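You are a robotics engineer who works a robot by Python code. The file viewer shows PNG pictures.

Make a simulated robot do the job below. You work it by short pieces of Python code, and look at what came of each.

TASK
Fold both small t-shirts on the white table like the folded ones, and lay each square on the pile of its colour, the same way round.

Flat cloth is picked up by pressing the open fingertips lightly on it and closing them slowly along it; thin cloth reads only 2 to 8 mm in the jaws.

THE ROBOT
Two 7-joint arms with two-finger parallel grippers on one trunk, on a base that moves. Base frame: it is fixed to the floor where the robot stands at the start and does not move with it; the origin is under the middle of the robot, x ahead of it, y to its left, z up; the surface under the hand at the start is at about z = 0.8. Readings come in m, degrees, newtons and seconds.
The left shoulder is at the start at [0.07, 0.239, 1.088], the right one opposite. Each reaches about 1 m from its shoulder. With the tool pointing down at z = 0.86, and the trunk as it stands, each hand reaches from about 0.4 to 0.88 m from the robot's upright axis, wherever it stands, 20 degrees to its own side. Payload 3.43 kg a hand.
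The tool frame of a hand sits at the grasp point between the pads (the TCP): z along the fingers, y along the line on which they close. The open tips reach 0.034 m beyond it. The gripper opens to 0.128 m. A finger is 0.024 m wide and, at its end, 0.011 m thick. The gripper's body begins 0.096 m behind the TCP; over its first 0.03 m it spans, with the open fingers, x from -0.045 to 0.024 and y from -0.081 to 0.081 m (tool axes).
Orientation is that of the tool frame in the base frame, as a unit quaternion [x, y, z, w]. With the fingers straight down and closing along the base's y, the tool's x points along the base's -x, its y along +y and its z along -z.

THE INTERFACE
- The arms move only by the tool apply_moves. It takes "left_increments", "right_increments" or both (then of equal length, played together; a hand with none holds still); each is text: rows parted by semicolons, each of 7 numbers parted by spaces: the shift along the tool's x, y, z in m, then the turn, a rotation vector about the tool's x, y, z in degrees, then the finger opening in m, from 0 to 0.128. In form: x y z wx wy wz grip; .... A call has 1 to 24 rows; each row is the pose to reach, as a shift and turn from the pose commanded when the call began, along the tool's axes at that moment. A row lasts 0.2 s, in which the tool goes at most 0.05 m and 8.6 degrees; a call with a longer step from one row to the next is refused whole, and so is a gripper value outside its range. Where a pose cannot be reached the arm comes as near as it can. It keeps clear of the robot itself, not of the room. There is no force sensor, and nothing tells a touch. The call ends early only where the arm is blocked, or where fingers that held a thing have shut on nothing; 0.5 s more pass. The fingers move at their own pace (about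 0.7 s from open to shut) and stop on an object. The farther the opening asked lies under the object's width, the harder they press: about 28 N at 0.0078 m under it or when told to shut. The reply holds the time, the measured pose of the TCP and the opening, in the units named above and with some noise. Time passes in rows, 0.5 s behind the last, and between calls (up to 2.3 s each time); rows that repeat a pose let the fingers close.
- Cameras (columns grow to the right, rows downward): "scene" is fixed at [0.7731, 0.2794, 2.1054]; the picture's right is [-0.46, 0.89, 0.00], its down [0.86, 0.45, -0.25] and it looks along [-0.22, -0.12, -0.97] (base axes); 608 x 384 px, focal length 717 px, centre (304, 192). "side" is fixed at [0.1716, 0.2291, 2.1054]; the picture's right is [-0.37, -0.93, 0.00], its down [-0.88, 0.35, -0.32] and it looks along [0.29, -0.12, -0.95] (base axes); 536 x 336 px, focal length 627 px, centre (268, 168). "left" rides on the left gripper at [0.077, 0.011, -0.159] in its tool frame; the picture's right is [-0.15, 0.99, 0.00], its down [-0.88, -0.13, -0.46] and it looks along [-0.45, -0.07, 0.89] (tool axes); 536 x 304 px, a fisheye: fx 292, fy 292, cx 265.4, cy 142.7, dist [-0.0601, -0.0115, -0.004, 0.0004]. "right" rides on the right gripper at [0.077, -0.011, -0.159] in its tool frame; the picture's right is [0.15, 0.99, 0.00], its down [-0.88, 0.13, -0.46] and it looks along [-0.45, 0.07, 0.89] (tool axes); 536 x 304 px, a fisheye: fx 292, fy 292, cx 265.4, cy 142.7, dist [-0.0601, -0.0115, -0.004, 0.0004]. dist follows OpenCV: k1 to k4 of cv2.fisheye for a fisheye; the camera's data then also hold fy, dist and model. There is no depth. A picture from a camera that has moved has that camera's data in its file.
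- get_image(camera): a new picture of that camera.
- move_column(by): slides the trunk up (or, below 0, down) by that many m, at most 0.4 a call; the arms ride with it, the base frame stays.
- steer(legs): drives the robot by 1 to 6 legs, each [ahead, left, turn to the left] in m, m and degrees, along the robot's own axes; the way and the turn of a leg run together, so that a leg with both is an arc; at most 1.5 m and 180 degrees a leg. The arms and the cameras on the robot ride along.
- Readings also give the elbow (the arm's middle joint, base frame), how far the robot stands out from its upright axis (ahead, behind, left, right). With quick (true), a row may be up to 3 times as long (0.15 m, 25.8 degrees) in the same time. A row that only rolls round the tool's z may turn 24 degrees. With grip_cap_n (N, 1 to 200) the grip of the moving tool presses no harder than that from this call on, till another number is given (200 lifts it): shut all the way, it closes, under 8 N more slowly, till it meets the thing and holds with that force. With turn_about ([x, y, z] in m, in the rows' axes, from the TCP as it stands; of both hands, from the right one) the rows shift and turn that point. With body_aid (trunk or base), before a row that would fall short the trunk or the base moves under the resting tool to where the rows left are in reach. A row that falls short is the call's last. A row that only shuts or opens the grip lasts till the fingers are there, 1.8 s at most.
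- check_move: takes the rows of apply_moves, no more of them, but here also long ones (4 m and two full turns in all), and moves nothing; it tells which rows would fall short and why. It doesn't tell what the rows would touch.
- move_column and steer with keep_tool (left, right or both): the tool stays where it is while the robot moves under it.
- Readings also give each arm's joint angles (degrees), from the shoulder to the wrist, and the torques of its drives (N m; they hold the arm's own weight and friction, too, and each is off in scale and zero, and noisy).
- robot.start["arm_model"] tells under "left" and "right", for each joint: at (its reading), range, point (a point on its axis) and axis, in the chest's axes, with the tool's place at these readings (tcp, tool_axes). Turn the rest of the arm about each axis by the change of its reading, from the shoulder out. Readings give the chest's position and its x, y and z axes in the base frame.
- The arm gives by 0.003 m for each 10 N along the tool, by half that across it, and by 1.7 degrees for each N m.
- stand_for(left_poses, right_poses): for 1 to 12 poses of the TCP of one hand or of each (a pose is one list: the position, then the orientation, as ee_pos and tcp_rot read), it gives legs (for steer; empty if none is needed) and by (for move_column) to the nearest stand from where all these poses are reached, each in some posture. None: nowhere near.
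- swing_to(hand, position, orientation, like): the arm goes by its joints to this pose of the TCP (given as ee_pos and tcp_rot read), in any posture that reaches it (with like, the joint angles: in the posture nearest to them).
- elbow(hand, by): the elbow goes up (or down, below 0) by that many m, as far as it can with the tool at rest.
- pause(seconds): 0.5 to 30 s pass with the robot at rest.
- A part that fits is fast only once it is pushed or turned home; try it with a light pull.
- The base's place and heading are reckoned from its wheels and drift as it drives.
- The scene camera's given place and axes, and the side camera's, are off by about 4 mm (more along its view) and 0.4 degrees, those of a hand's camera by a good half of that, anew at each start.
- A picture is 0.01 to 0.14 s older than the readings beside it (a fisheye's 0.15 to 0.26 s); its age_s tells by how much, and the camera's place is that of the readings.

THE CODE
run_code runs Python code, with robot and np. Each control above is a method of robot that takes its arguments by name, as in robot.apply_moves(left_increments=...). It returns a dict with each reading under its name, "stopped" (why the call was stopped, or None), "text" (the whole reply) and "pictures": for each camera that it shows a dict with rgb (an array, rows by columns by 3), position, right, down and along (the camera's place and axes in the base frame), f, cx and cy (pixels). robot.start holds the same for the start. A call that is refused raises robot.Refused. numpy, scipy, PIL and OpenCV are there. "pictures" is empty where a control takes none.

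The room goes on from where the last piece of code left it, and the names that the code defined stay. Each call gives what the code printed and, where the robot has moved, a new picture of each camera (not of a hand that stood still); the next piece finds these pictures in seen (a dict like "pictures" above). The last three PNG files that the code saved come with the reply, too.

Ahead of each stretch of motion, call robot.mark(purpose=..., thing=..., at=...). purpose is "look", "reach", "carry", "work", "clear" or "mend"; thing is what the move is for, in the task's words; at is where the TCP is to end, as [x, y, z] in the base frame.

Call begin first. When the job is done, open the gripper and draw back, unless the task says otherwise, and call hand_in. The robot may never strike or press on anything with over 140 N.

Request:
begin()

```text
The code runs in /workdir/runs/start0.
time_s: 0.0
left_ee_pos: [0.4392, 0.4745, 1.0379]
left_tcp_rot: [-0.001, 1.0, -0.002, 0.0]
left_width: 0.128
left_joint angles: [147.8, 75.3, -126.4, 115.0, 110.3, -102.5, 37.6]
left_joint torques: [10.16, -16.85, 8.31, -2.68, -0.08, 0.01, -0.02]
left_elbow: [0.158, 0.647, 1.191]
right_ee_pos: [0.4394, -0.0497, 1.056]
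right_tcp_rot: [0.001, 1.0, 0.0, -0.001]
right_width: 0.128
right_joint angles: [110.0, 23.9, -78.6, 117.5, -64.7, 98.1, -82.7]
right_joint torques: [15.17, -0.08, 10.84, -3.15, 0.04, -0.04, 0.01]
right_elbow: [0.448, -0.384, 1.232]
trunk travel left (down, up): [-0.568, 0.372]
robot x, y, heading: [-0.0017, 0.0036, -0.1]
stands out: [0.53, 0.3, 0.73, 0.45]
chest position: [0.0036, 0.0017, 1.0874]
chest axes: [[1.0, 0.0, -0.0033], [0.0, 1.0, -0.0015], [0.0033, 0.0015, 1.0]]
at 0 s; pictures: scene, right, left, side
```

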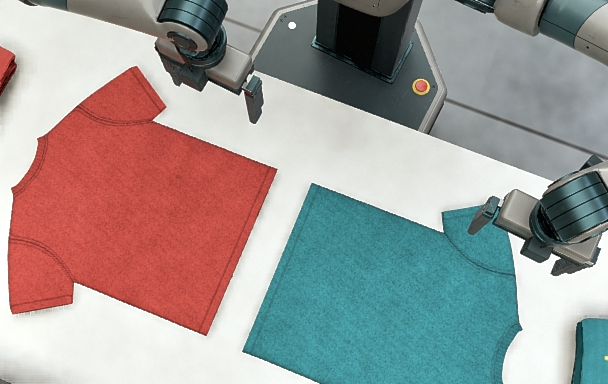

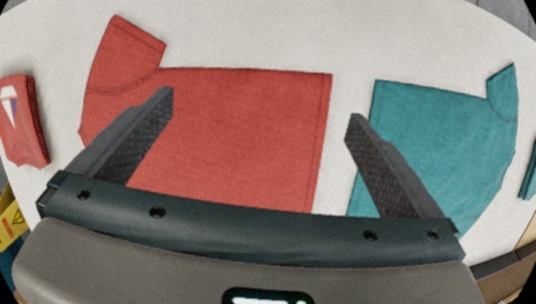

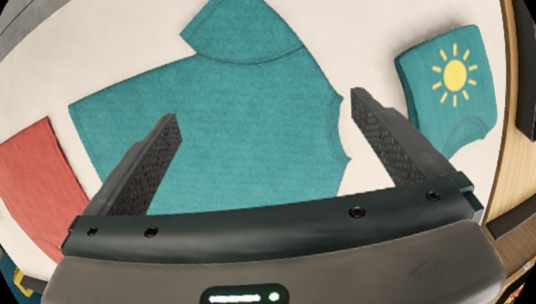

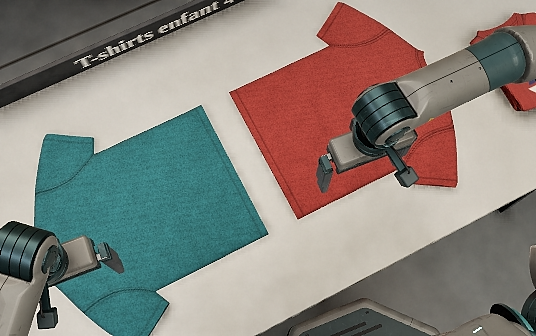

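```python
import cv2, numpy as np
from PIL import Image
print(robot.start.keys())
P=robot.start['pictures']
for k,v in P.items():
    print(k,{a:(b if a!='rgb' else b.shape) for a,b in v.items()})
print(robot.start['arm_model'])
def proj(cam,pts):
    pts=np.asarray(pts,float); d=pts-np.array(cam['position'])
    X=d@np.array(cam['right']);Y=d@np.array(cam['down']);Z=d@np.array(cam['along'])
    if 'dist' in cam and cam.get('dist') is not None:
        r=np.hypot(X,Y); th=np.arctan2(r,Z); k=cam['dist']
        thd=th*(1+k[0]*th**2+k[1]*th**4+k[2]*th**6+k[3]*th**8)
        s=thd/np.maximum(r,1e-9)
        u=cam['f']*X*s+cam['cx']; v=cam.get('fy',cam['f'])*Y*s+cam['cy']
        u=np.where(th>1.35,-1e4,u)
        return np.stack([u,v],-1)
    return np.stack([cam['f']*X/Z+cam['cx'],cam['f']*Y/Z+cam['cy']],-1)
def ray(cam,u,v):
    x=(u-cam['cx'])/cam['f']; y=(v-cam['cy'])/cam.get('fy',cam['f'])
    if 'dist' in cam and cam.get('dist') is not None:
        k=cam['dist']; thd=np.hypot(x,y); th=thd
        for i in range(30):
            f=th*(1+k[0]*th**2+k[1]*th**4+k[2]*th**6+k[3]*th**8)-thd
            df=1+3*k[0]*th**2+5*k[1]*th**4+7*k[2]*th**6+9*k[3]*th**8
            th-=f/df
        d=np.array([np.sin(th)*x/max(thd,1e-9),np.sin(th)*y/max(thd,1e-9),np.cos(th)])
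    else: d=np.array([x,y,1.])
    d=d[0]*np.array(cam['right'])+d[1]*np.array(cam['down'])+d[2]*np.array(cam['along'])
    return d/np.linalg.norm(d)
def unp(cam,u,v,z=0.8):
    d=ray(cam,u,v); p=np.array(cam['position']); return p+d*(z-p[2])/d[2]
def top(cam,x0=0.15,x1=1.15,y0=-0.9,y1=1.0,res=0.0015,z=0.8,grid=0.1):
    # picture up = +x, picture left = +y
    xs=np.arange(x1,x0,-res); ys=np.arange(y1,y0,-res)
    X,Y=np.meshgrid(xs,ys,indexing='ij')
    uv=proj(cam,np.stack([X,Y,np.full_like(X,z)],-1)).astype(np.float32)
    im=cv2.remap(np.ascontiguousarray(cam['rgb']),uv[...,0],uv[...,1],cv2.INTER_CUBIC)
    if grid:
        ov=im.copy()
        for x in np.arange(np.ceil(x0/grid)*grid,x1,grid):
            r=int(round((x1-x)/res)); cv2.line(ov,(0,r),(im.shape[1],r),(255,255,0),1); cv2.putText(im,'%.2f'%x,(2,r-2),0,0.4,(0,0,255),1);cv2.putText(ov,'%.2f'%x,(2,r-2),0,0.4,(0,0,255),1)
        for y in np.arange(np.ceil(y0/grid)*grid,y1,grid):
            c=int(round((y1-y)/res)); cv2.line(ov,(c,0),(c,im.shape[0]),(255,255,0),1); cv2.putText(im,'%.2f'%y,(c+2,12),0,0.4,(0,0,255),1);cv2.putText(ov,'%.2f'%y,(c+2,12),0,0.4,(0,0,255),1)
        im=cv2.addWeighted(im,0.7,ov,0.3,0)
    return im
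def save(n,im): Image.fromarray(im).save(n)
def big(cam,s=2.5): return cv2.resize(np.ascontiguousarray(cam['rgb']),None,fx=s,fy=s,interpolation=cv2.INTER_CUBIC)
save('a.png',np.vstack([top(P['scene']),top(P['side'])]))
save('b.png',np.vstack([top(P['left']),top(P['right'])]))
save('c.png',np.vstack([big(P['left']),big(P['right'])]))
```

```text
dict_keys(['stopped', 'text', 'time_s', 'left_ee_pos', 'left_tcp_rot', 'left_width', 'left_joint angles', 'left_joint torques', 'left_elbow', 'right_ee_pos', 'right_tcp_rot', 'right_width', 'right_joint angles', 'right_joint torques', 'right_elbow', 'trunk travel left (down, up)', 'robot x, y, heading', 'stands out', 'chest position', 'chest axes', 'pictures', 'arm_model'])
scene {'position': array([0.7731, 0.2794, 2.1054]), 'right': array([-0.4644,  0.8856,  0.    ]), 'down': array([ 0.8577,  0.4498, -0.249 ]), 'along': array([-0.2205, -0.1157, -0.9685]), 'f': 716.6, 'cx': 304.0, 'cy': 192.0, 'age_s': 0.13, 'rgb': (384, 608, 3)}
right {'position': array([ 0.3641, -0.0608,  1.2155]), 'right': array([-0.146 ,  0.9892, -0.0012]), 'down': array([0.8807, 0.1305, 0.4553]), 'along': array([ 0.4506,  0.0654, -0.8903]), 'f': 292.0, 'cx': 265.4, 'cy': 142.7, 'fy': 292.0, 'dist': array([-0.0601, -0.0115, -0.004 ,  0.0004]), 'model': 'fisheye', 'age_s': 0.212, 'rgb': (304, 536, 3)}
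left {'position': array([0.3629, 0.4871, 1.1961]), 'right': array([ 0.1429,  0.9898, -0.0031]), 'down': array([ 0.8805, -0.1257,  0.4571]), 'along': array([ 0.452 , -0.068 , -0.8894]), 'f': 292.0, 'cx': 265.4, 'cy': 142.7, 'fy': 292.0, 'dist': array([-0.0601, -0.0115, -0.004 ,  0.0004]), 'model': 'fisheye', 'age_s': 0.172, 'rgb': (304, 536, 3)}
side {'position': array([0.1716, 0.2291, 2.1054]), 'right': array([-0.3676, -0.93  ,  0.    ]), 'down': array([-0.8824,  0.3488, -0.3159]), 'along': array([ 0.2938, -0.1161, -0.9488]), 'f': 627.0, 'cx': 268.0, 'cy': 168.0, 'age_s': 0.123, 'rgb': (336, 536, 3)}
{'left': {'at': [147.83, 75.3, -126.37, 114.97, 110.31, -102.54, 37.61], 'range': [[-66.0, 170.0], [-23.0, 147.0], [-147.0, 147.0], [2.0, 144.0], [-164.0, 164.0], [-115.0, 115.0], [-172.0, 172.0]], 'point': [[0.0665, 0.1616, 0.0008], [0.0665, 0.2378, 0.0009], [0.0837, 0.3621, 0.0288], [0.1539, 0.6453, 0.1051], [0.2538, 0.6072, 0.1402], [0.4308, 0.4712, 0.1911], [0.4311, 0.4712, 0.1361]], 'axis': [[0.0, -1.0, -0.0015], [-0.8482, -0.0008, 0.5297], [-0.1344, -0.9669, -0.2167], [0.3792, 0.1518, -0.9128], [-0.7732, 0.5939, -0.2224], [-0.6084, -0.7936, -0.0045], [-0.007, -0.0003, 1.0]], 'slides': [False, False, False, False, False, False, False], 'tcp': [0.4324, 0.4713, -0.0449], 'tool_axes': [[-1.0, -0.0024, -0.007], [-0.0024, 1.0, 0.0003], [0.007, 0.0003, -1.0]]}, 'right': {'at': [109.98, 23.89, -78.55, 117.46, -64.67, 98.13, -82.66], 'range': [[-66.0, 170.0], [-23.0, 147.0], [-147.0, 147.0], [2.0, 144.0], [-164.0, 164.0], [-115.0, 115.0], [-172.0, 172.0]], 'point': [[0.0665, -0.1649, 0.0003], [0.0665, -0.2411, 0.0002], [0.1768, -0.2932, 0.0406], [0.4441, -0.3856, 0.1456], [0.46, -0.2781, 0.1749], [0.4312, -0.0534, 0.2077], [0.4315, -0.0533, 0.1527]], 'axis': [[0.0, -1.0, -0.0015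], [0.3447, 0.0014, -0.9387], [0.8583, -0.4055, 0.3145], [-0.4133, -0.1828, 0.892], [-0.1258, 0.9817, 0.1429], [-0.992, -0.1262, -0.0058], [0.0056, 0.0022, -1.0]], 'slides': [False, False, False, False, False, False, False], 'tcp': [0.4325, -0.0529, -0.0283], 'tool_axes': [[-1.0, 0.0014, -0.0056], [0.0014, 1.0, 0.0022], [0.0056, 0.0022, -1.0]]}}
at 0 s; pictures: a.png, b.png, c.png
```

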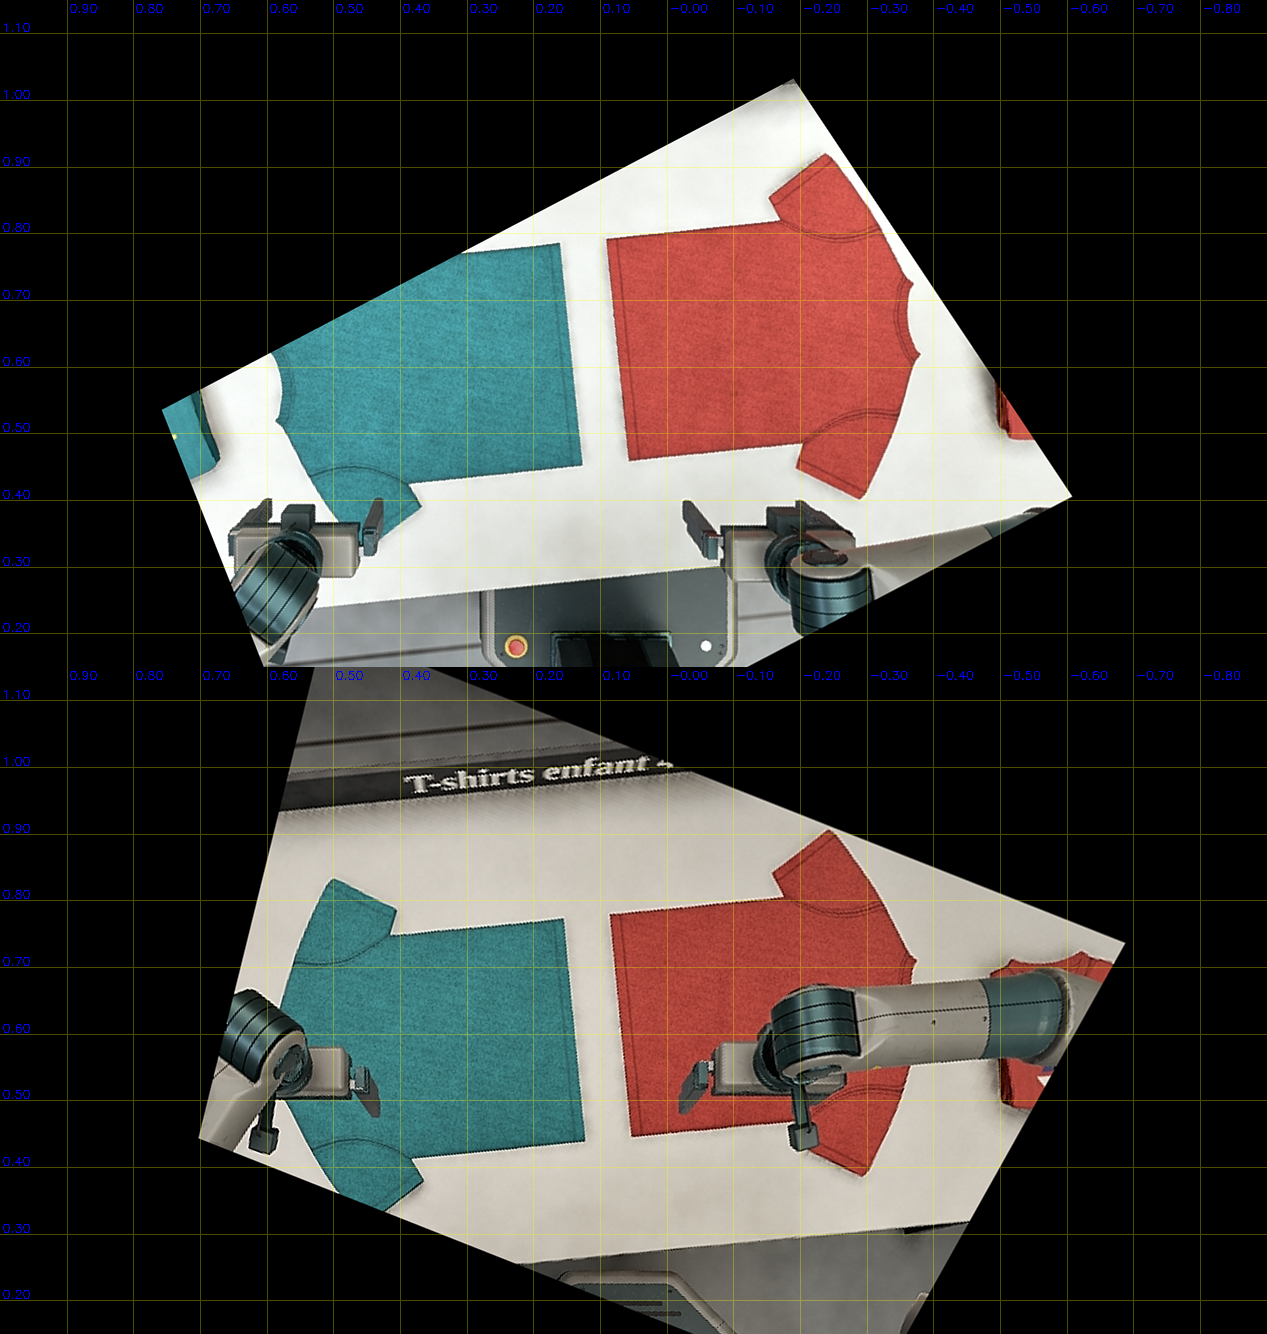

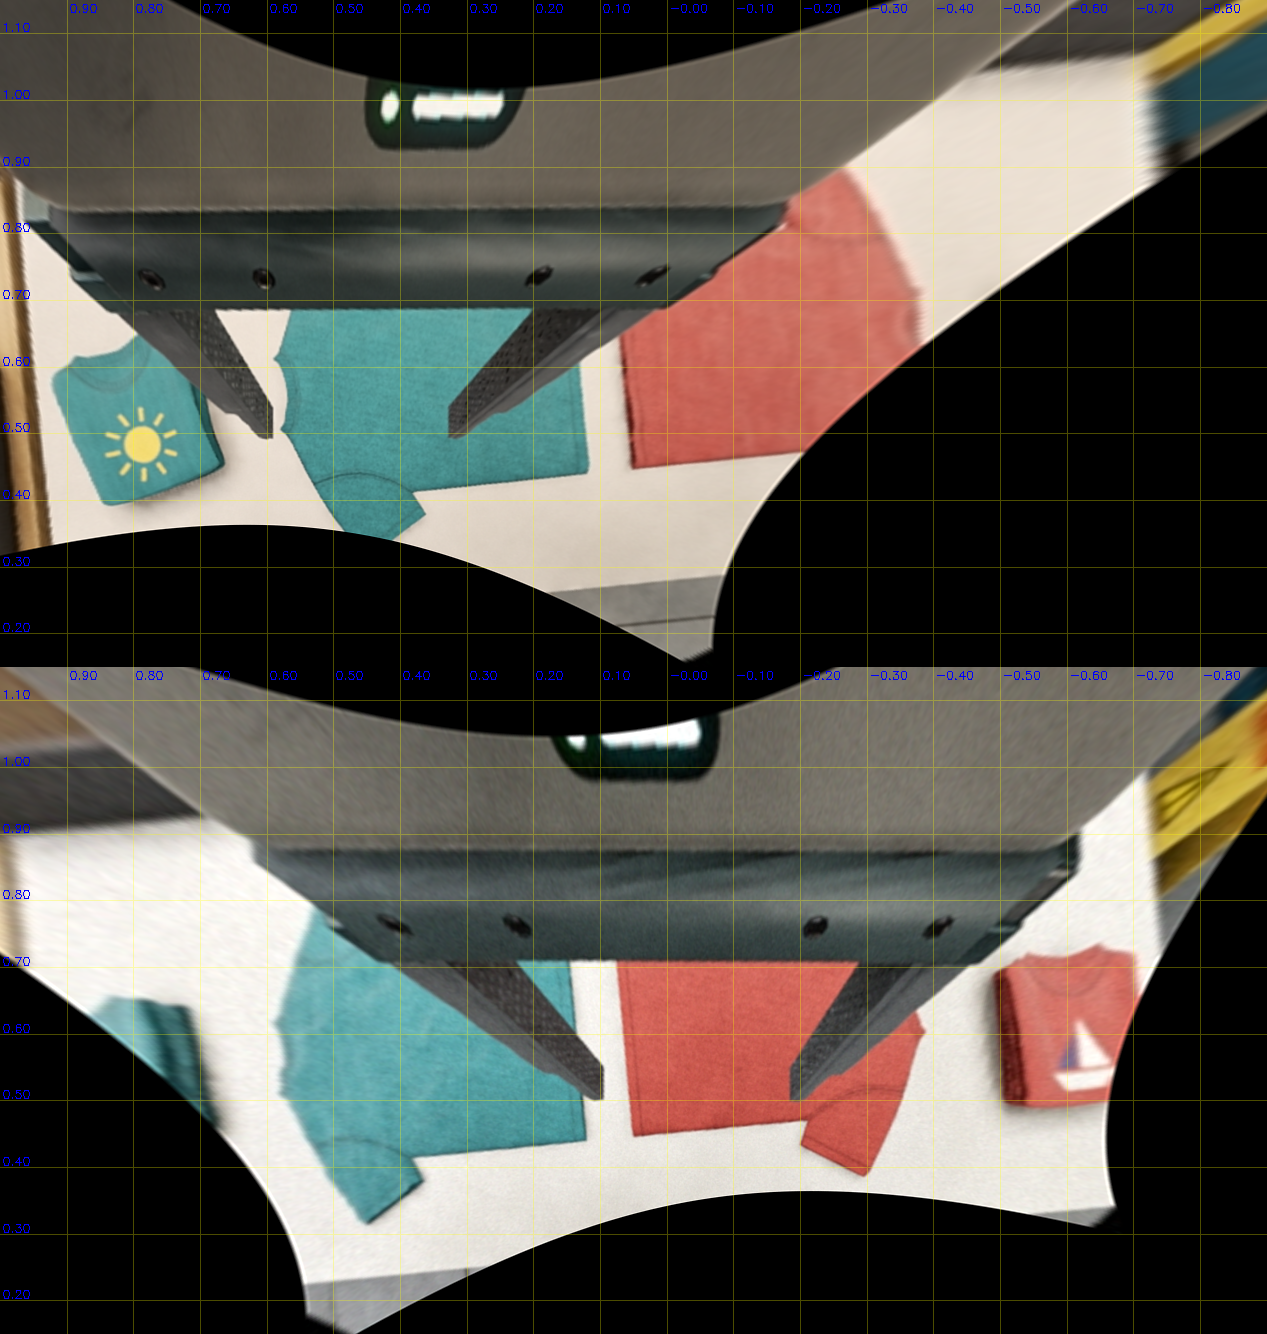

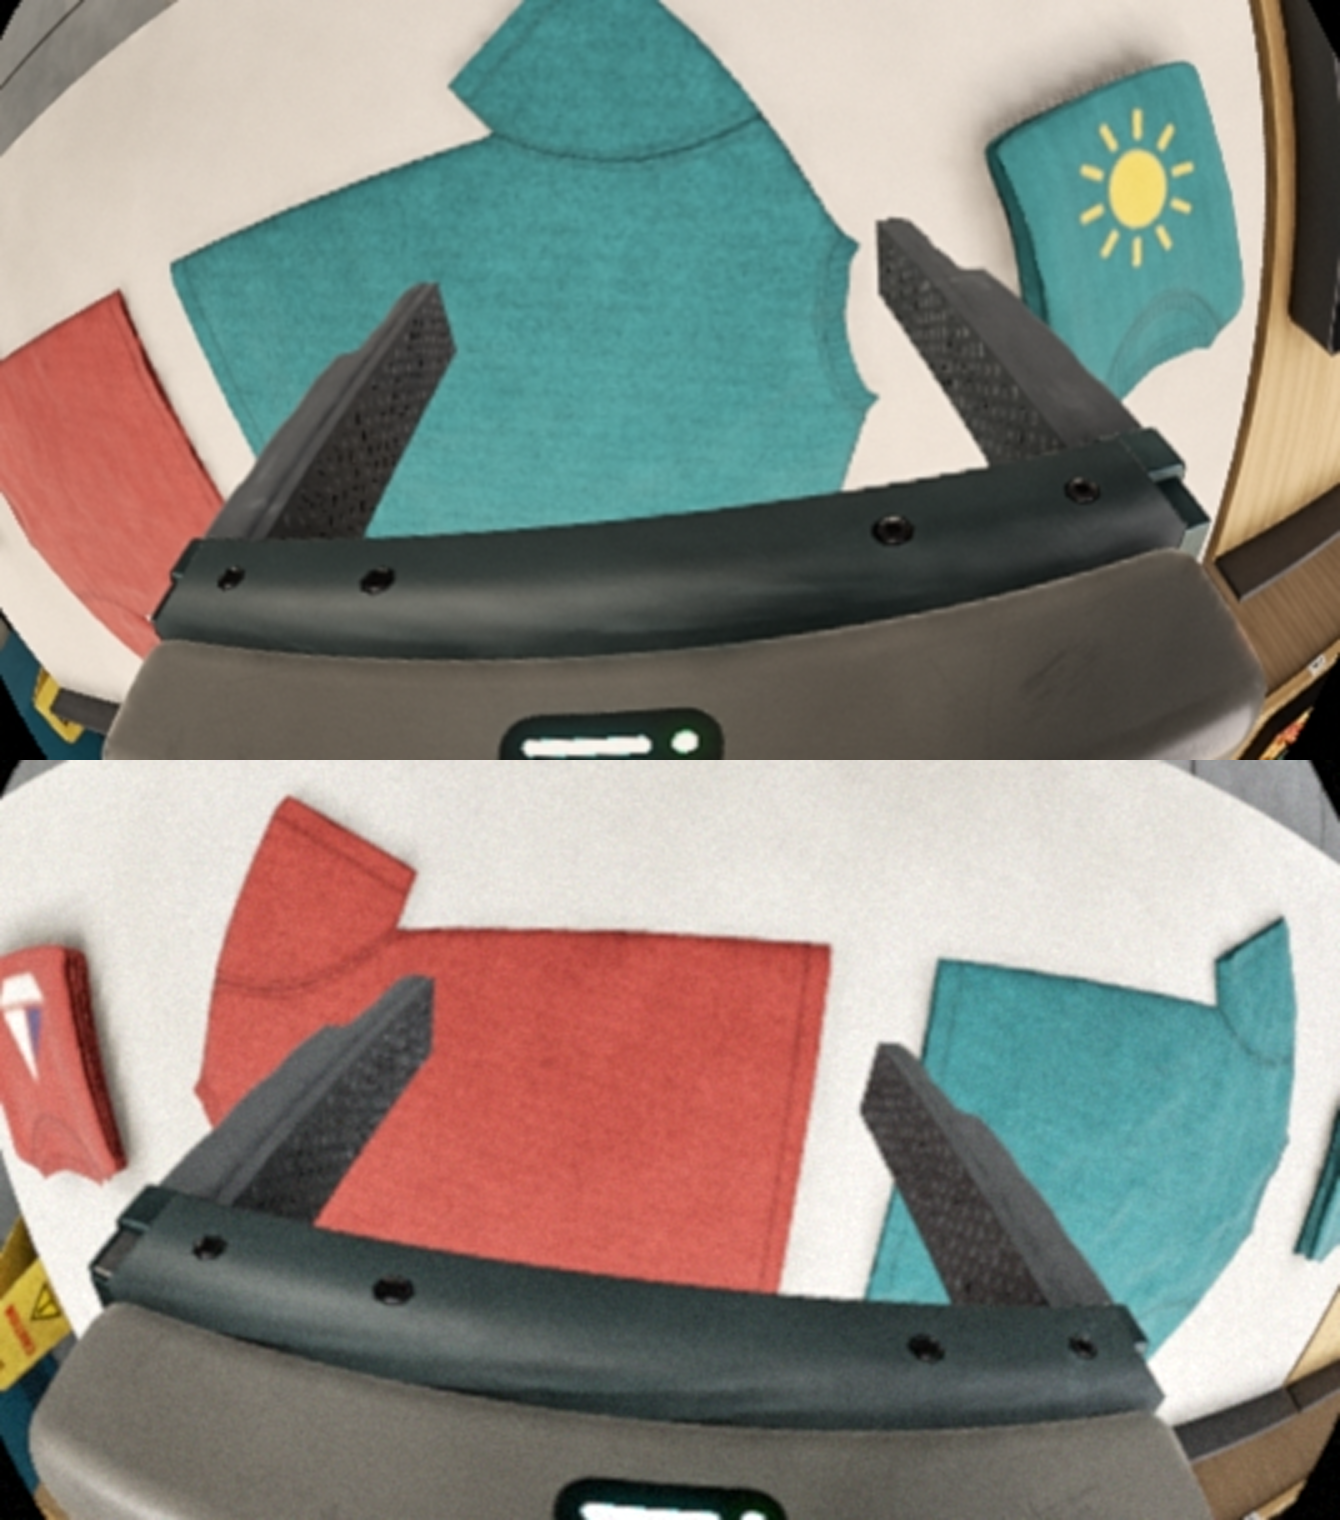

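```python
def grab(name,n=6):
    ims=[]
    for i in range(n):
        r=robot.get_image(camera=name); c=r['pictures'][name]; ims.append(c['rgb'].astype(np.float32))
    c=dict(c); c['rgb']=np.clip(np.mean(ims,0)+.5,0,255).astype(np.uint8); return c
A={k:grab(k,8) for k in ['scene','side','left','right']}
r=robot.get_image(camera='left'); print(r['text'])
def crop(cam,u0,v0,u1,v1,s=6):
    im=cv2.resize(np.ascontiguousarray(cam['rgb'][v0:v1,u0:u1]),None,fx=s,fy=s,interpolation=cv2.INTER_CUBIC); return im
save('a.png',crop(A['left'],380,10,520,170,7))
save('b.png',np.hstack([crop(A['right'],0,60,70,190,7),crop(A['side'],466,0,536,130,7)]))
save('c.png',big(A['scene'],2.5))
```

```text
taken
at 0 s; pictures: a.png, b.png, c.png
```

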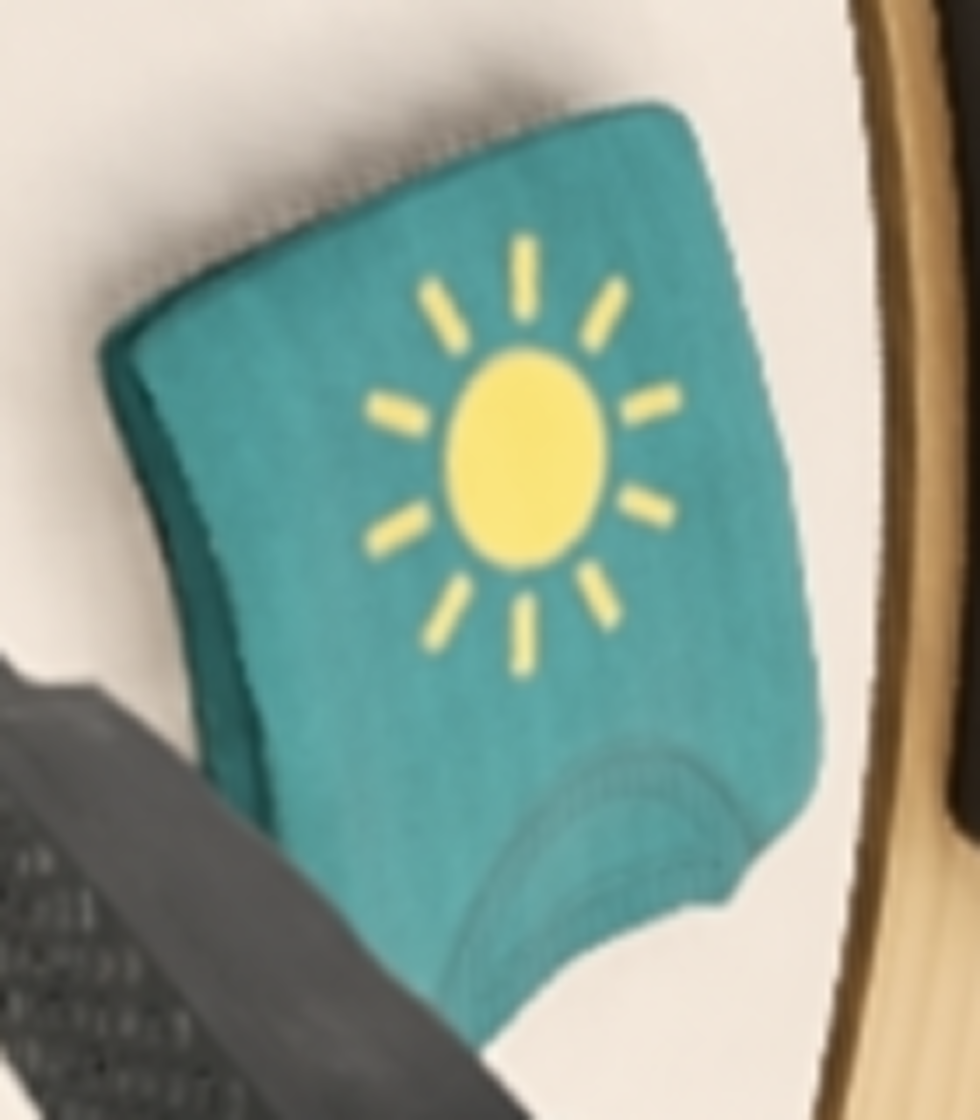

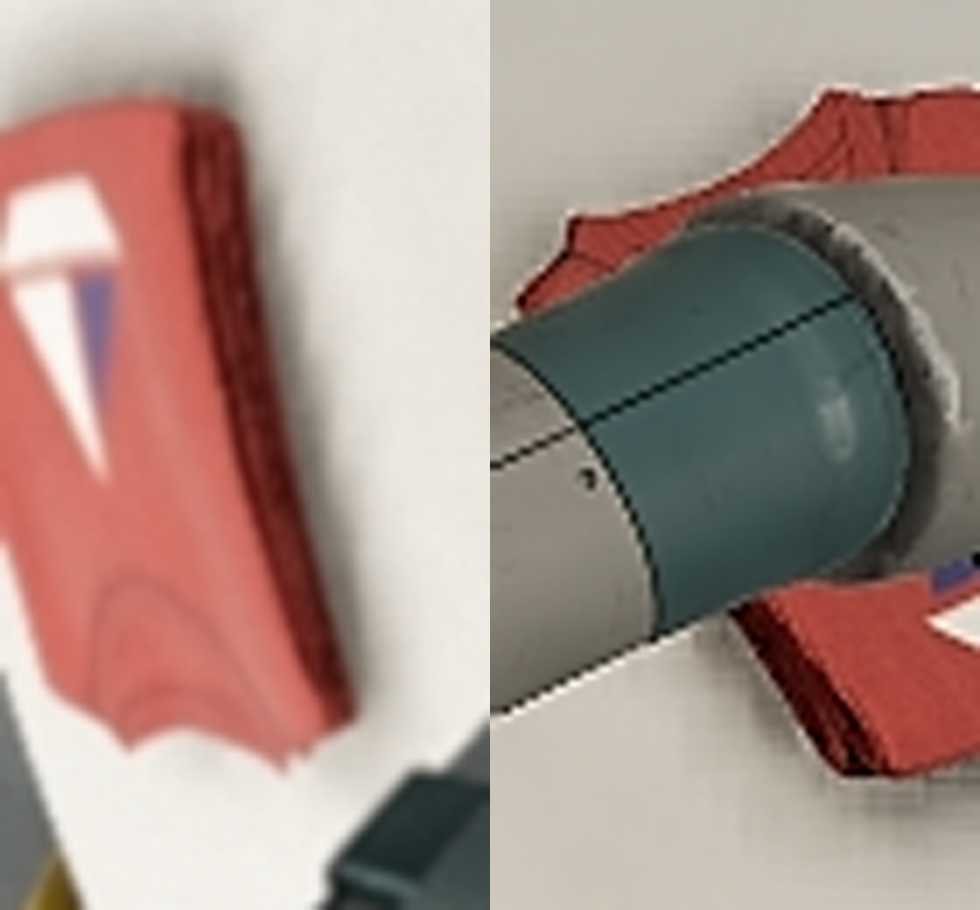

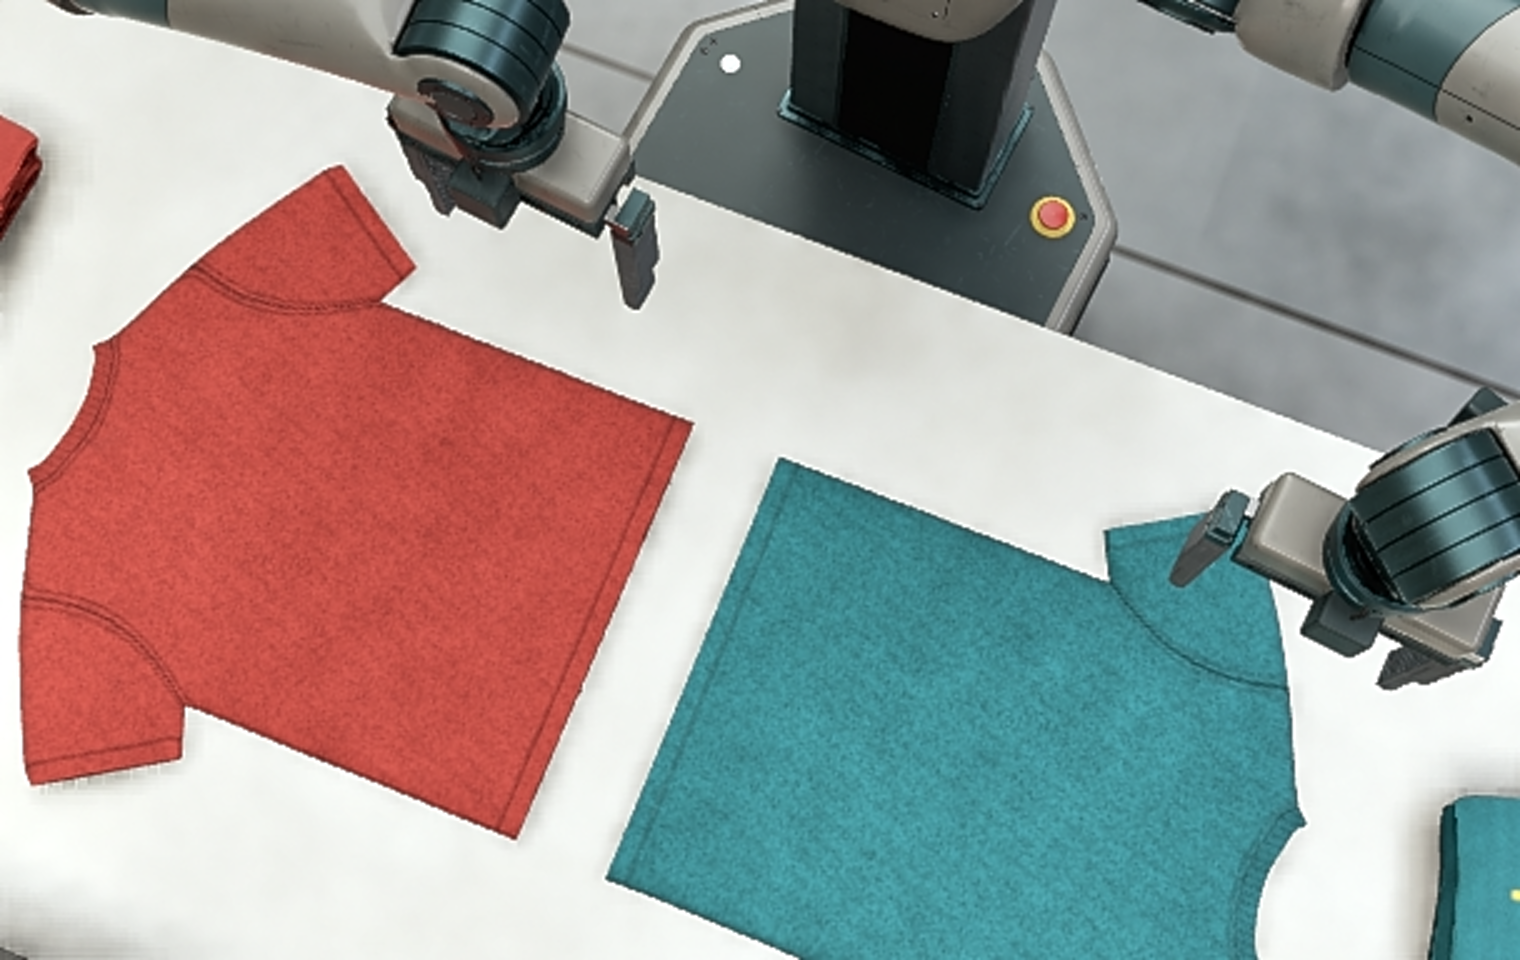

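```python
from scipy import ndimage as ndi
from scipy.optimize import least_squares
from scipy.spatial.transform import Rotation as Rot
approx={'Rhn':(0.447,0.053),'Rhf':(0.780,0.086),'Ran':(0.472,-0.207),'Raf':(0.806,-0.176),'Rln':(0.434,-0.198),'Run':(0.387,-0.295),'Rlf':(0.840,-0.157),'Ruf':(0.906,-0.243),'Rnn':(0.603,-0.385),'Rnf':(0.712,-0.373),
'Thn':(0.440,0.123),'Thf':(0.772,0.157),'Tan':(0.413,0.385),'Taf':(0.747,0.417),'Tln':(0.378,0.366),'Tun':(0.314,0.45),'Tlf':(0.785,0.406),'Tuf':(0.833,0.502),'Tnn':(0.506,0.582),'Tnf':(0.614,0.59)}
edges={'hn':('an','hf'),'hf':('af','hn'),'an':('hn','ln'),'af':('hf','lf'),'ln':('an','un'),'lf':('af','uf')}
vis={'scene':['Rhn','Rhf','Ran','Raf','Rln','Rlf','Thn','Thf','Tan','Tln'],'side':['Rhn','Rhf','Raf','Rlf','Thn','Thf','Tan','Taf','Tln','Tlf'],'left':['Rhn','Thn','Tan','Tln'],'right':['Rhn','Ran','Rln','Thn','Tan','Tln']}
off={'scene':np.array([0.013,0.004]),'side':np.zeros(2),'left':np.zeros(2),'right':np.zeros(2)}
def samp(cam,pts,ch):
    uv=proj(cam,np.concatenate([pts,np.full(pts.shape[:-1]+(1,),0.8)],-1))
    return ndi.map_coordinates(cam['rgb'][...,ch].astype(float),[uv[...,1]-0.5,uv[...,0]-0.5],order=1)
def edge(cam,a,b,ch):
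    L=np.linalg.norm(b-a); t=(b-a)/L; n=np.array([-t[1],t[0]])
    ss=np.linspace(0.009,min(L-0.009,0.07),14); ds=np.linspace(-0.009,0.009,91)
    pts=a+ss[:,None,None]*t+ds[None,:,None]*n
    I=samp(cam,pts,ch); g=np.abs(ndi.gaussian_filter1d(I,4,axis=1,order=1))
    d=ds[g.argmax(1)]; k=np.polyfit(ss,d,1)
    return a+k[1]*n, t+k[0]*n
obs=[]
for cn,l in vis.items():
    for p in l:
        a=np.array(approx[p])+off[cn]; ch=1 if p[0]=='R' else 0
        L=[edge(A[cn],a,np.array(approx[p[0]+q])+off[cn],ch) for q in edges[p[1:]]]
        s=np.linalg.solve(np.stack([L[0][1],-L[1][1]],1),L[1][0]-L[0][0]); c=L[0][0]+s[0]*L[0][1]
        obs.append((cn,p,proj(A[cn],[c[0],c[1],0.8]))); print(cn,p,c.round(4))
names=sorted(set(o[1] for o in obs)); cams=list(vis)
def adj(cam,d):
    c=dict(cam); Rm=Rot.from_rotvec(d[3:]).as_matrix(); c['position']=cam['position']+d[:3]
    for k in['right','down','along']: c[k]=Rm@cam[k]
    return c
def res(x):
    D=x[:24].reshape(4,6); z=x[24]; Q=x[25:].reshape(-1,2); r=[]
    C={cn:adj(A[cn],D[i]) for i,cn in enumerate(cams)}
    for cn,p,uv in obs:
        q=Q[names.index(p)]; r+=list((proj(C[cn],[q[0],q[1],z])-uv)/0.5)
    for i,cn in enumerate(cams):
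        s=1 if i<2 else 0.55
        r+=list(D[i,:3]/(0.003*s))+list(D[i,3:]/(np.radians(0.3)*s))
    return np.array(r)
x0=np.r_[np.zeros(24),0.8,np.array([approx[n] for n in names]).ravel()]
S=least_squares(res,x0,loss='soft_l1'); cov=np.linalg.inv(S.jac.T@S.jac)
print('z',S.x[24],np.sqrt(cov[24,24])); D=S.x[:24].reshape(4,6); print(D.round(4)); print(np.abs(res(S.x)).max())
for n,q in zip(names,S.x[25:].reshape(-1,2)): print(n,q.round(4))
```

```text
scene Rhn [0.4593 0.0587]
scene Rhf [0.793  0.0933]
scene Ran [ 0.4861 -0.2023]
scene Raf [ 0.8201 -0.1683]
scene Rln [ 0.4491 -0.191 ]
scene Rlf [ 0.8556 -0.1506]
scene Thn [0.453  0.1277]
scene Thf [0.7864 0.1618]
scene Tan [0.4253 0.3894]
scene Tln [0.3911 0.3685]
side Rhn [0.4435 0.0531]
side Rhf [0.7779 0.0856]
side Raf [ 0.8038 -0.1764]
side Rlf [ 0.84   -0.1573]
side Thn [0.438  0.1219]
side Thf [0.7718 0.154 ]
side Tan [0.4113 0.3834]
side Taf [0.7459 0.4156]
side Tln [0.3789 0.3633]
side Tlf [0.7848 0.404 ]
left Rhn [0.4475 0.0548]
left Thn [0.4415 0.117 ]
left Tan [0.4133 0.3835]
left Tln [0.378  0.3601]
right Rhn [0.4464 0.0524]
right Ran [ 0.4712 -0.2096]
right Rln [ 0.4337 -0.1981]
right Thn [0.4403 0.1208]
right Tan [0.4151 0.3828]
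right Tln [0.3788 0.3657]
z 0.8006036243951241 0.002643344947513244
[[-0.0013 -0.0011 -0.0004 -0.0045  0.0082 -0.0027]
 [ 0.0002 -0.0003  0.0007 -0.0007 -0.001   0.0027]
 [ 0.0002  0.0004 -0.0005  0.0007 -0.0003 -0.0018]
 [ 0.0001  0.      0.0004 -0.0007 -0.0004  0.0026]]
2.716029049919996
Raf [ 0.8068 -0.1759]
Ran [ 0.4718 -0.2097]
Rhf [0.7804 0.0861]
Rhn [0.4461 0.0524]
Rlf [ 0.8427 -0.1576]
Rln [ 0.4345 -0.1983]
Taf [0.7472 0.416 ]
Tan [0.4132 0.3836]
Thf [0.774  0.1547]
Thn [0.4401 0.1208]
Tlf [0.7862 0.4044]
Tln [0.3787 0.3624]
at 0 s; pictures: none, as the robot has not moved
```

```python
DD={cn:D[i].copy() for i,cn in enumerate(cams)}
def fix(name,cam):
    if name in('scene','side'): return adj(cam,DD[name])
    return cam
def G(name,n=4): return fix(name,grab(name,n))
C0={k:adj(A[k],DD[k]) for k in A}
def view(cam,o,ang,u0,u1,v0,v1,res=0.0006,z=0.8,grid=0.05):
    # u: along direction ang (picture up), v: to the left of it (picture left)
    a=np.radians(ang); eu=np.array([np.cos(a),np.sin(a)]); ev=np.array([-eu[1],eu[0]])
    us=np.arange(u1,u0,-res); vs=np.arange(v1,v0,-res); U,V=np.meshgrid(us,vs,indexing='ij')
    XY=np.array(o)+U[...,None]*eu+V[...,None]*ev
    uv=(proj(cam,np.concatenate([XY,np.full(U.shape+(1,),z)],-1))-0.5).astype(np.float32)
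    im=cv2.remap(np.ascontiguousarray(cam['rgb']),uv[...,0],uv[...,1],cv2.INTER_CUBIC)
    if grid:
        ov=im.copy()
        for x in np.arange(np.ceil(u0/grid-1e-6)*grid,u1,grid):
            r=int(round((u1-x)/res)); cv2.line(ov,(0,r),(im.shape[1],r),(255,255,0),1)
            for I in(im,ov): cv2.putText(I,'%.2f'%x,(2,r-2),0,0.4,(0,0,255),1)
        for y in np.arange(np.ceil(v0/grid-1e-6)*grid,v1,grid):
            c=int(round((v1-y)/res)); cv2.line(ov,(c,0),(c,im.shape[0]),(255,255,0),1)
            for I in(im,ov): cv2.putText(I,'%.2f'%y,(c+2,12),0,0.4,(0,0,255),1)
        im=cv2.addWeighted(im,0.7,ov,0.3,0)
    return im
RO=np.array([0.6133,0.0693]); RA=-90+5.78; TO=np.array([0.6070,0.1378]); TA=90+5.8
save('a.png',np.hstack([view(C0['scene'],RO,RA,-0.03,0.5,-0.3,0.3,0.0008),view(C0['side'],TO,TA,-0.03,0.5,-0.3,0.3,0.0008)]))
save('b.png',np.hstack([view(C0[k],(0,0),0,0.35,0.72,0.62,0.95,0.0007,z=0.825) for k in['left','scene','right']]))
save('c.png',np.hstack([view(C0[k],(0,0),0,0.42,0.79,-0.75,-0.42,0.0007,z=0.835) for k in['right','side','scene']]))
```

```text
at 0 s; pictures: a.png, b.png, c.png
```

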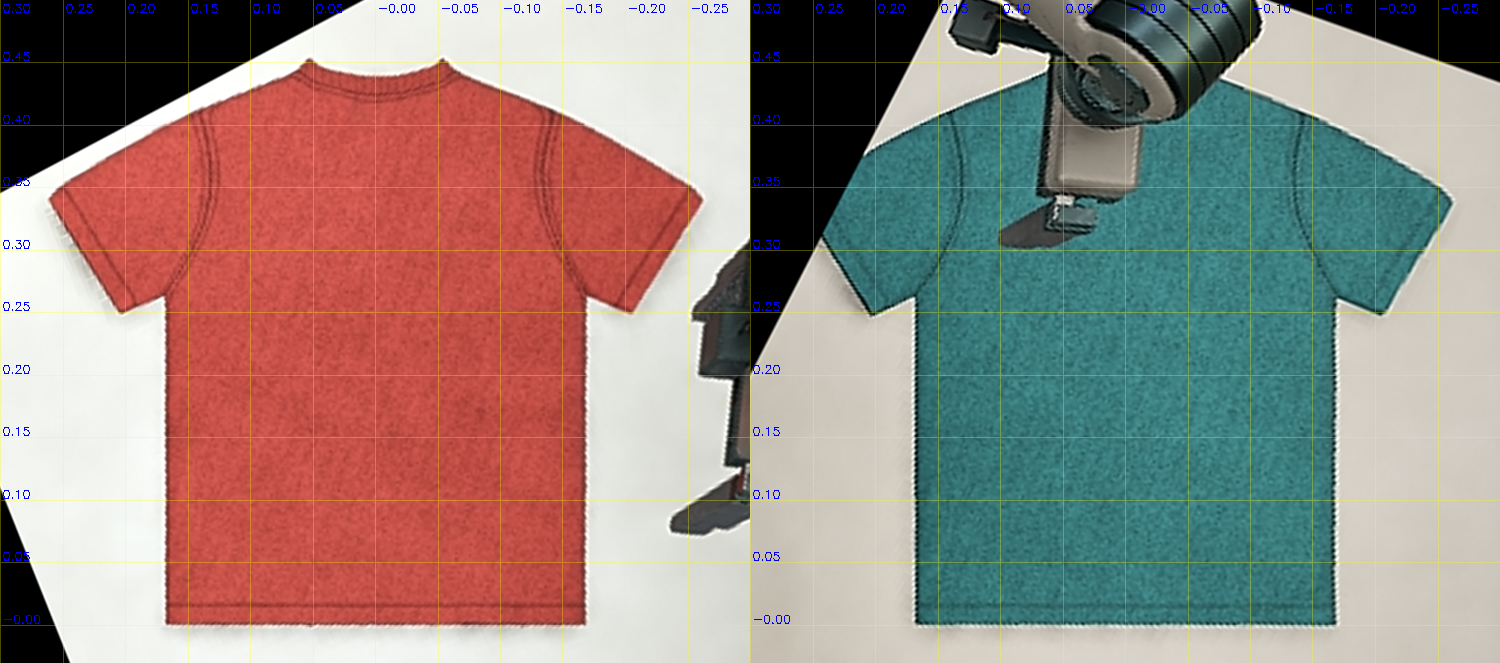

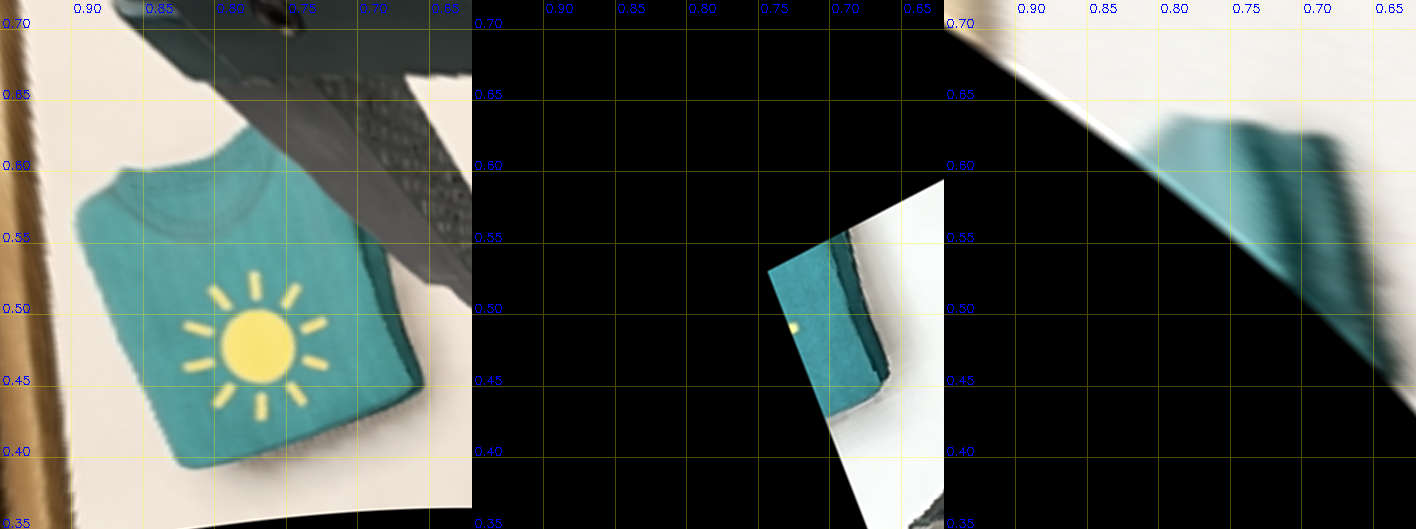

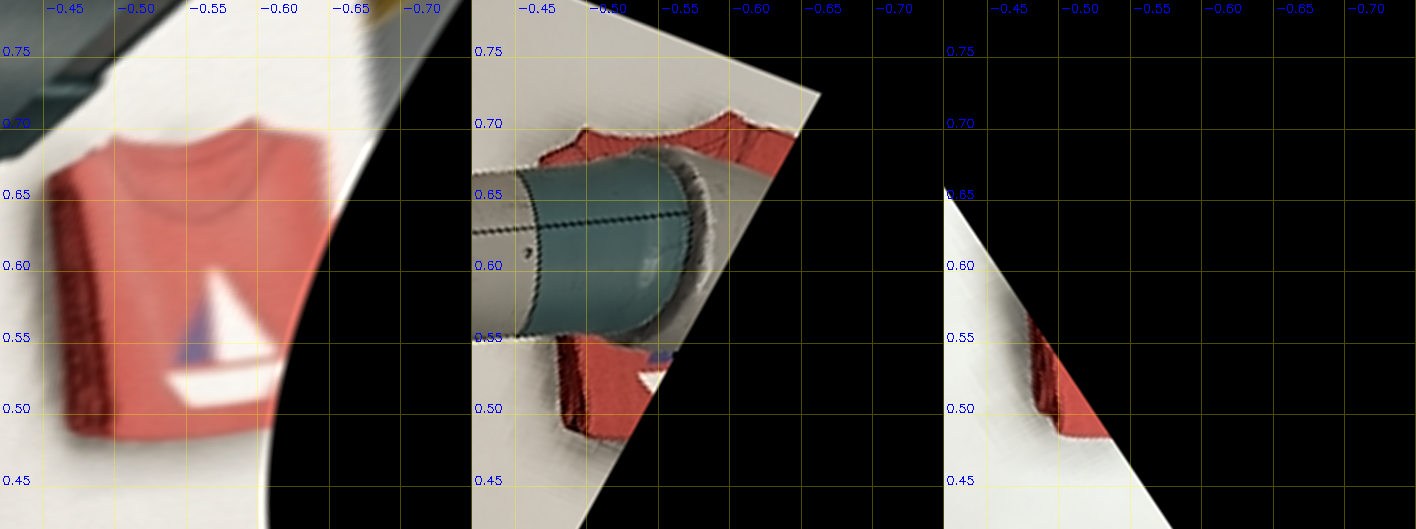

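```python
from scipy.spatial.transform import Slerp
from scipy.interpolate import PchipInterpolator, CubicSpline
TIP=0.034; ZT=0.800
last=robot.start
cmd={}; grip={'left':0.128,'right':0.128}
def sync(r,hands=('left','right')):
    for h in hands: cmd[h]=(np.array(r[h+'_ee_pos'],float),Rot.from_quat(r[h+'_tcp_rot']))
sync(last)
def ori(psi,lean=(0,0)):
    # psi: heading of the tool's x; lean: horizontal vector (deg) toward which the hand's body leans from the tips
    a=np.radians(psi); R0=Rot.from_matrix(np.array([[np.cos(a),np.sin(a),0],[np.sin(a),-np.cos(a),0],[0,0,-1]]).T)
    l=np.radians(np.array(lean,float)); return Rot.from_rotvec([-l[1],l[0],0])*R0
def pose(tip,psi,lean=(0,0)):
    R=ori(psi,lean); return (np.array(tip,float)-TIP*R.apply([0,0,1]),R)
def tipof(p): return p[0]+TIP*p[1].apply([0,0,1])
def rows(h,path,c=None):
    p0,R0=c or cmd[h]; out=[]
    for (p,R),g in path:
        d=R0.inv().apply(p-p0); w=(R0.inv()*R).as_rotvec(degrees=True)
        out.append(' '.join('%.5f'%x for x in[*d,*w,g]))
    return '; '.join(out)
def steps(h,path):
    ps=[cmd[h]]+[p for p,g in path]
    return max(np.linalg.norm(b[0]-a[0]) for a,b in zip(ps,ps[1:])),max(np.degrees((a[1].inv()*b[1]).magnitude()) for a,b in zip(ps,ps[1:]))
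def show(r):
    for h in('left','right'):
        m=(np.array(r[h+'_ee_pos']),Rot.from_quat(r[h+'_tcp_rot']))
        print(h,'tip',tipof(m).round(4),'err mm',((m[0]-cmd[h][0])*1000).round(1),'rot',(m[1]*cmd[h][1].inv()).as_rotvec(degrees=True).round(1),'w',r[h+'_width'],'q',r[h+'_joint angles'],'tau',r[h+'_joint torques'])
    print('t',r['time_s'],'stopped',r['stopped'],'base',r['robot x, y, heading'],'chest z',r['chest position'][2])
def go(left=None,right=None,**kw):
    global last
    a={}
    for h,p in(('left',left),('right',right)):
        if p: a[h+'_increments']=rows(h,p)
    r=robot.apply_moves(**a,**kw); last=r
    for h,p in(('left',left),('right',right)):
        if p: cmd[h]=p[-1][0]; grip[h]=p[-1][1]
    show(r)
    if r['stopped']: print(r['text'])
    return r
def chk(left=None,right=None):
    a={}
    for h,p in(('left',left),('right',right)):
        if p: a[h+'_increments']=rows(h,p)
    r=robot.check_move(**a); print(r['text']); return r
def frame(o,ang):
    a=np.radians(ang); eu=np.array([np.cos(a),np.sin(a)]); ev=np.array([-eu[1],eu[0]])
    return (lambda u,v,h=0: np.r_[np.array(o)+u*eu+v*ev,ZT+h]),eu,ev
RF,Ru,Rv=frame(RO,RA); TF,Tu,Tv=frame(TO,TA)
for psiR in(95.8,275.8):
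  for tilt in(20,35):
    L=[(pose(RF(0.025,-0.14,0.04),95.8),0.04),(pose(RF(0.025,-0.14,0),95.8),0.04),(pose(RF(0.025,-0.09,0.04),95.8,Rv*tilt/2),0.0),(pose(RF(0.025,-0.05,0.015),95.8,Rv*tilt),0.0),(pose(RF(0.025,0.0,0.04),95.8,Rv*tilt),0.0)]
    Rr=[(pose(RF(0.32,-0.22,0.04),psiR),0.04),(pose(RF(0.32,-0.22,0),psiR),0.04),(pose(RF(0.32,-0.09,0.1),psiR,Rv*tilt/2),0.0),(pose(RF(0.32,0.02,0.015),psiR,Rv*tilt),0.0),(pose(RF(0.32,0.07,0.04),psiR,Rv*tilt),0.0)]
    print('---',psiR,tilt); r=chk(L,Rr)
print(r.keys())
def pl(p): return [*map(float,p[0]),*map(float,p[1].as_quat())]
print(robot.stand_for(left_poses=[pl(pose(RF(0.025,0.14,0),95.8)),pl(pose(RF(0.025,-0.14,0),95.8))],right_poses=[pl(pose(RF(0.32,0.23,0),95.8)),pl(pose(RF(0.32,-0.23,0),95.8))])['text'])
```

```text
--- 95.8 20
every row is in reach
--- 95.8 35
right hand would fall short: row 5 (row 5: joint 3, 6 at its end (1 is at the shoulder); short by 0.035 m and 0.0 degrees; no clear posture reaches the last pose from here; it does with the base 0.1 m ahead and 0.0 to the left; it does with the tool turned by [3.0, -30.0, 0.0] degrees about the base axes; with body_aid the robot looks for a place from which the rows are in reach)
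--- 275.8 20
right hand would fall short: row 1, 2, 3, 4, 5 (row 1: joint 7 at its end (1 is at the shoulder); short by 0.055 m and 19.0 degrees; another posture of the arm reaches the last pose; with body_aid the robot looks for a place from which the rows are in reach)
--- 275.8 35
right hand would fall short: row 1, 2, 3, 4, 5 (row 1: joint 7 at its end (1 is at the shoulder); short by 0.055 m and 19.0 degrees; no clear posture reaches the last pose from here; it does with the base 0.1 m ahead and 0.0 to the left; it does with the tool turned by [3.0, -30.0, 0.0] degrees about the base axes; with body_aid the robot looks for a place from which the rows are in reach)
dict_keys(['stopped', 'text', 'right hand would fall short', 'pictures'])
legs: [[0.3, 0.0, 0.0]]
by: 0.3
at 0 s; pictures: scene, side
```

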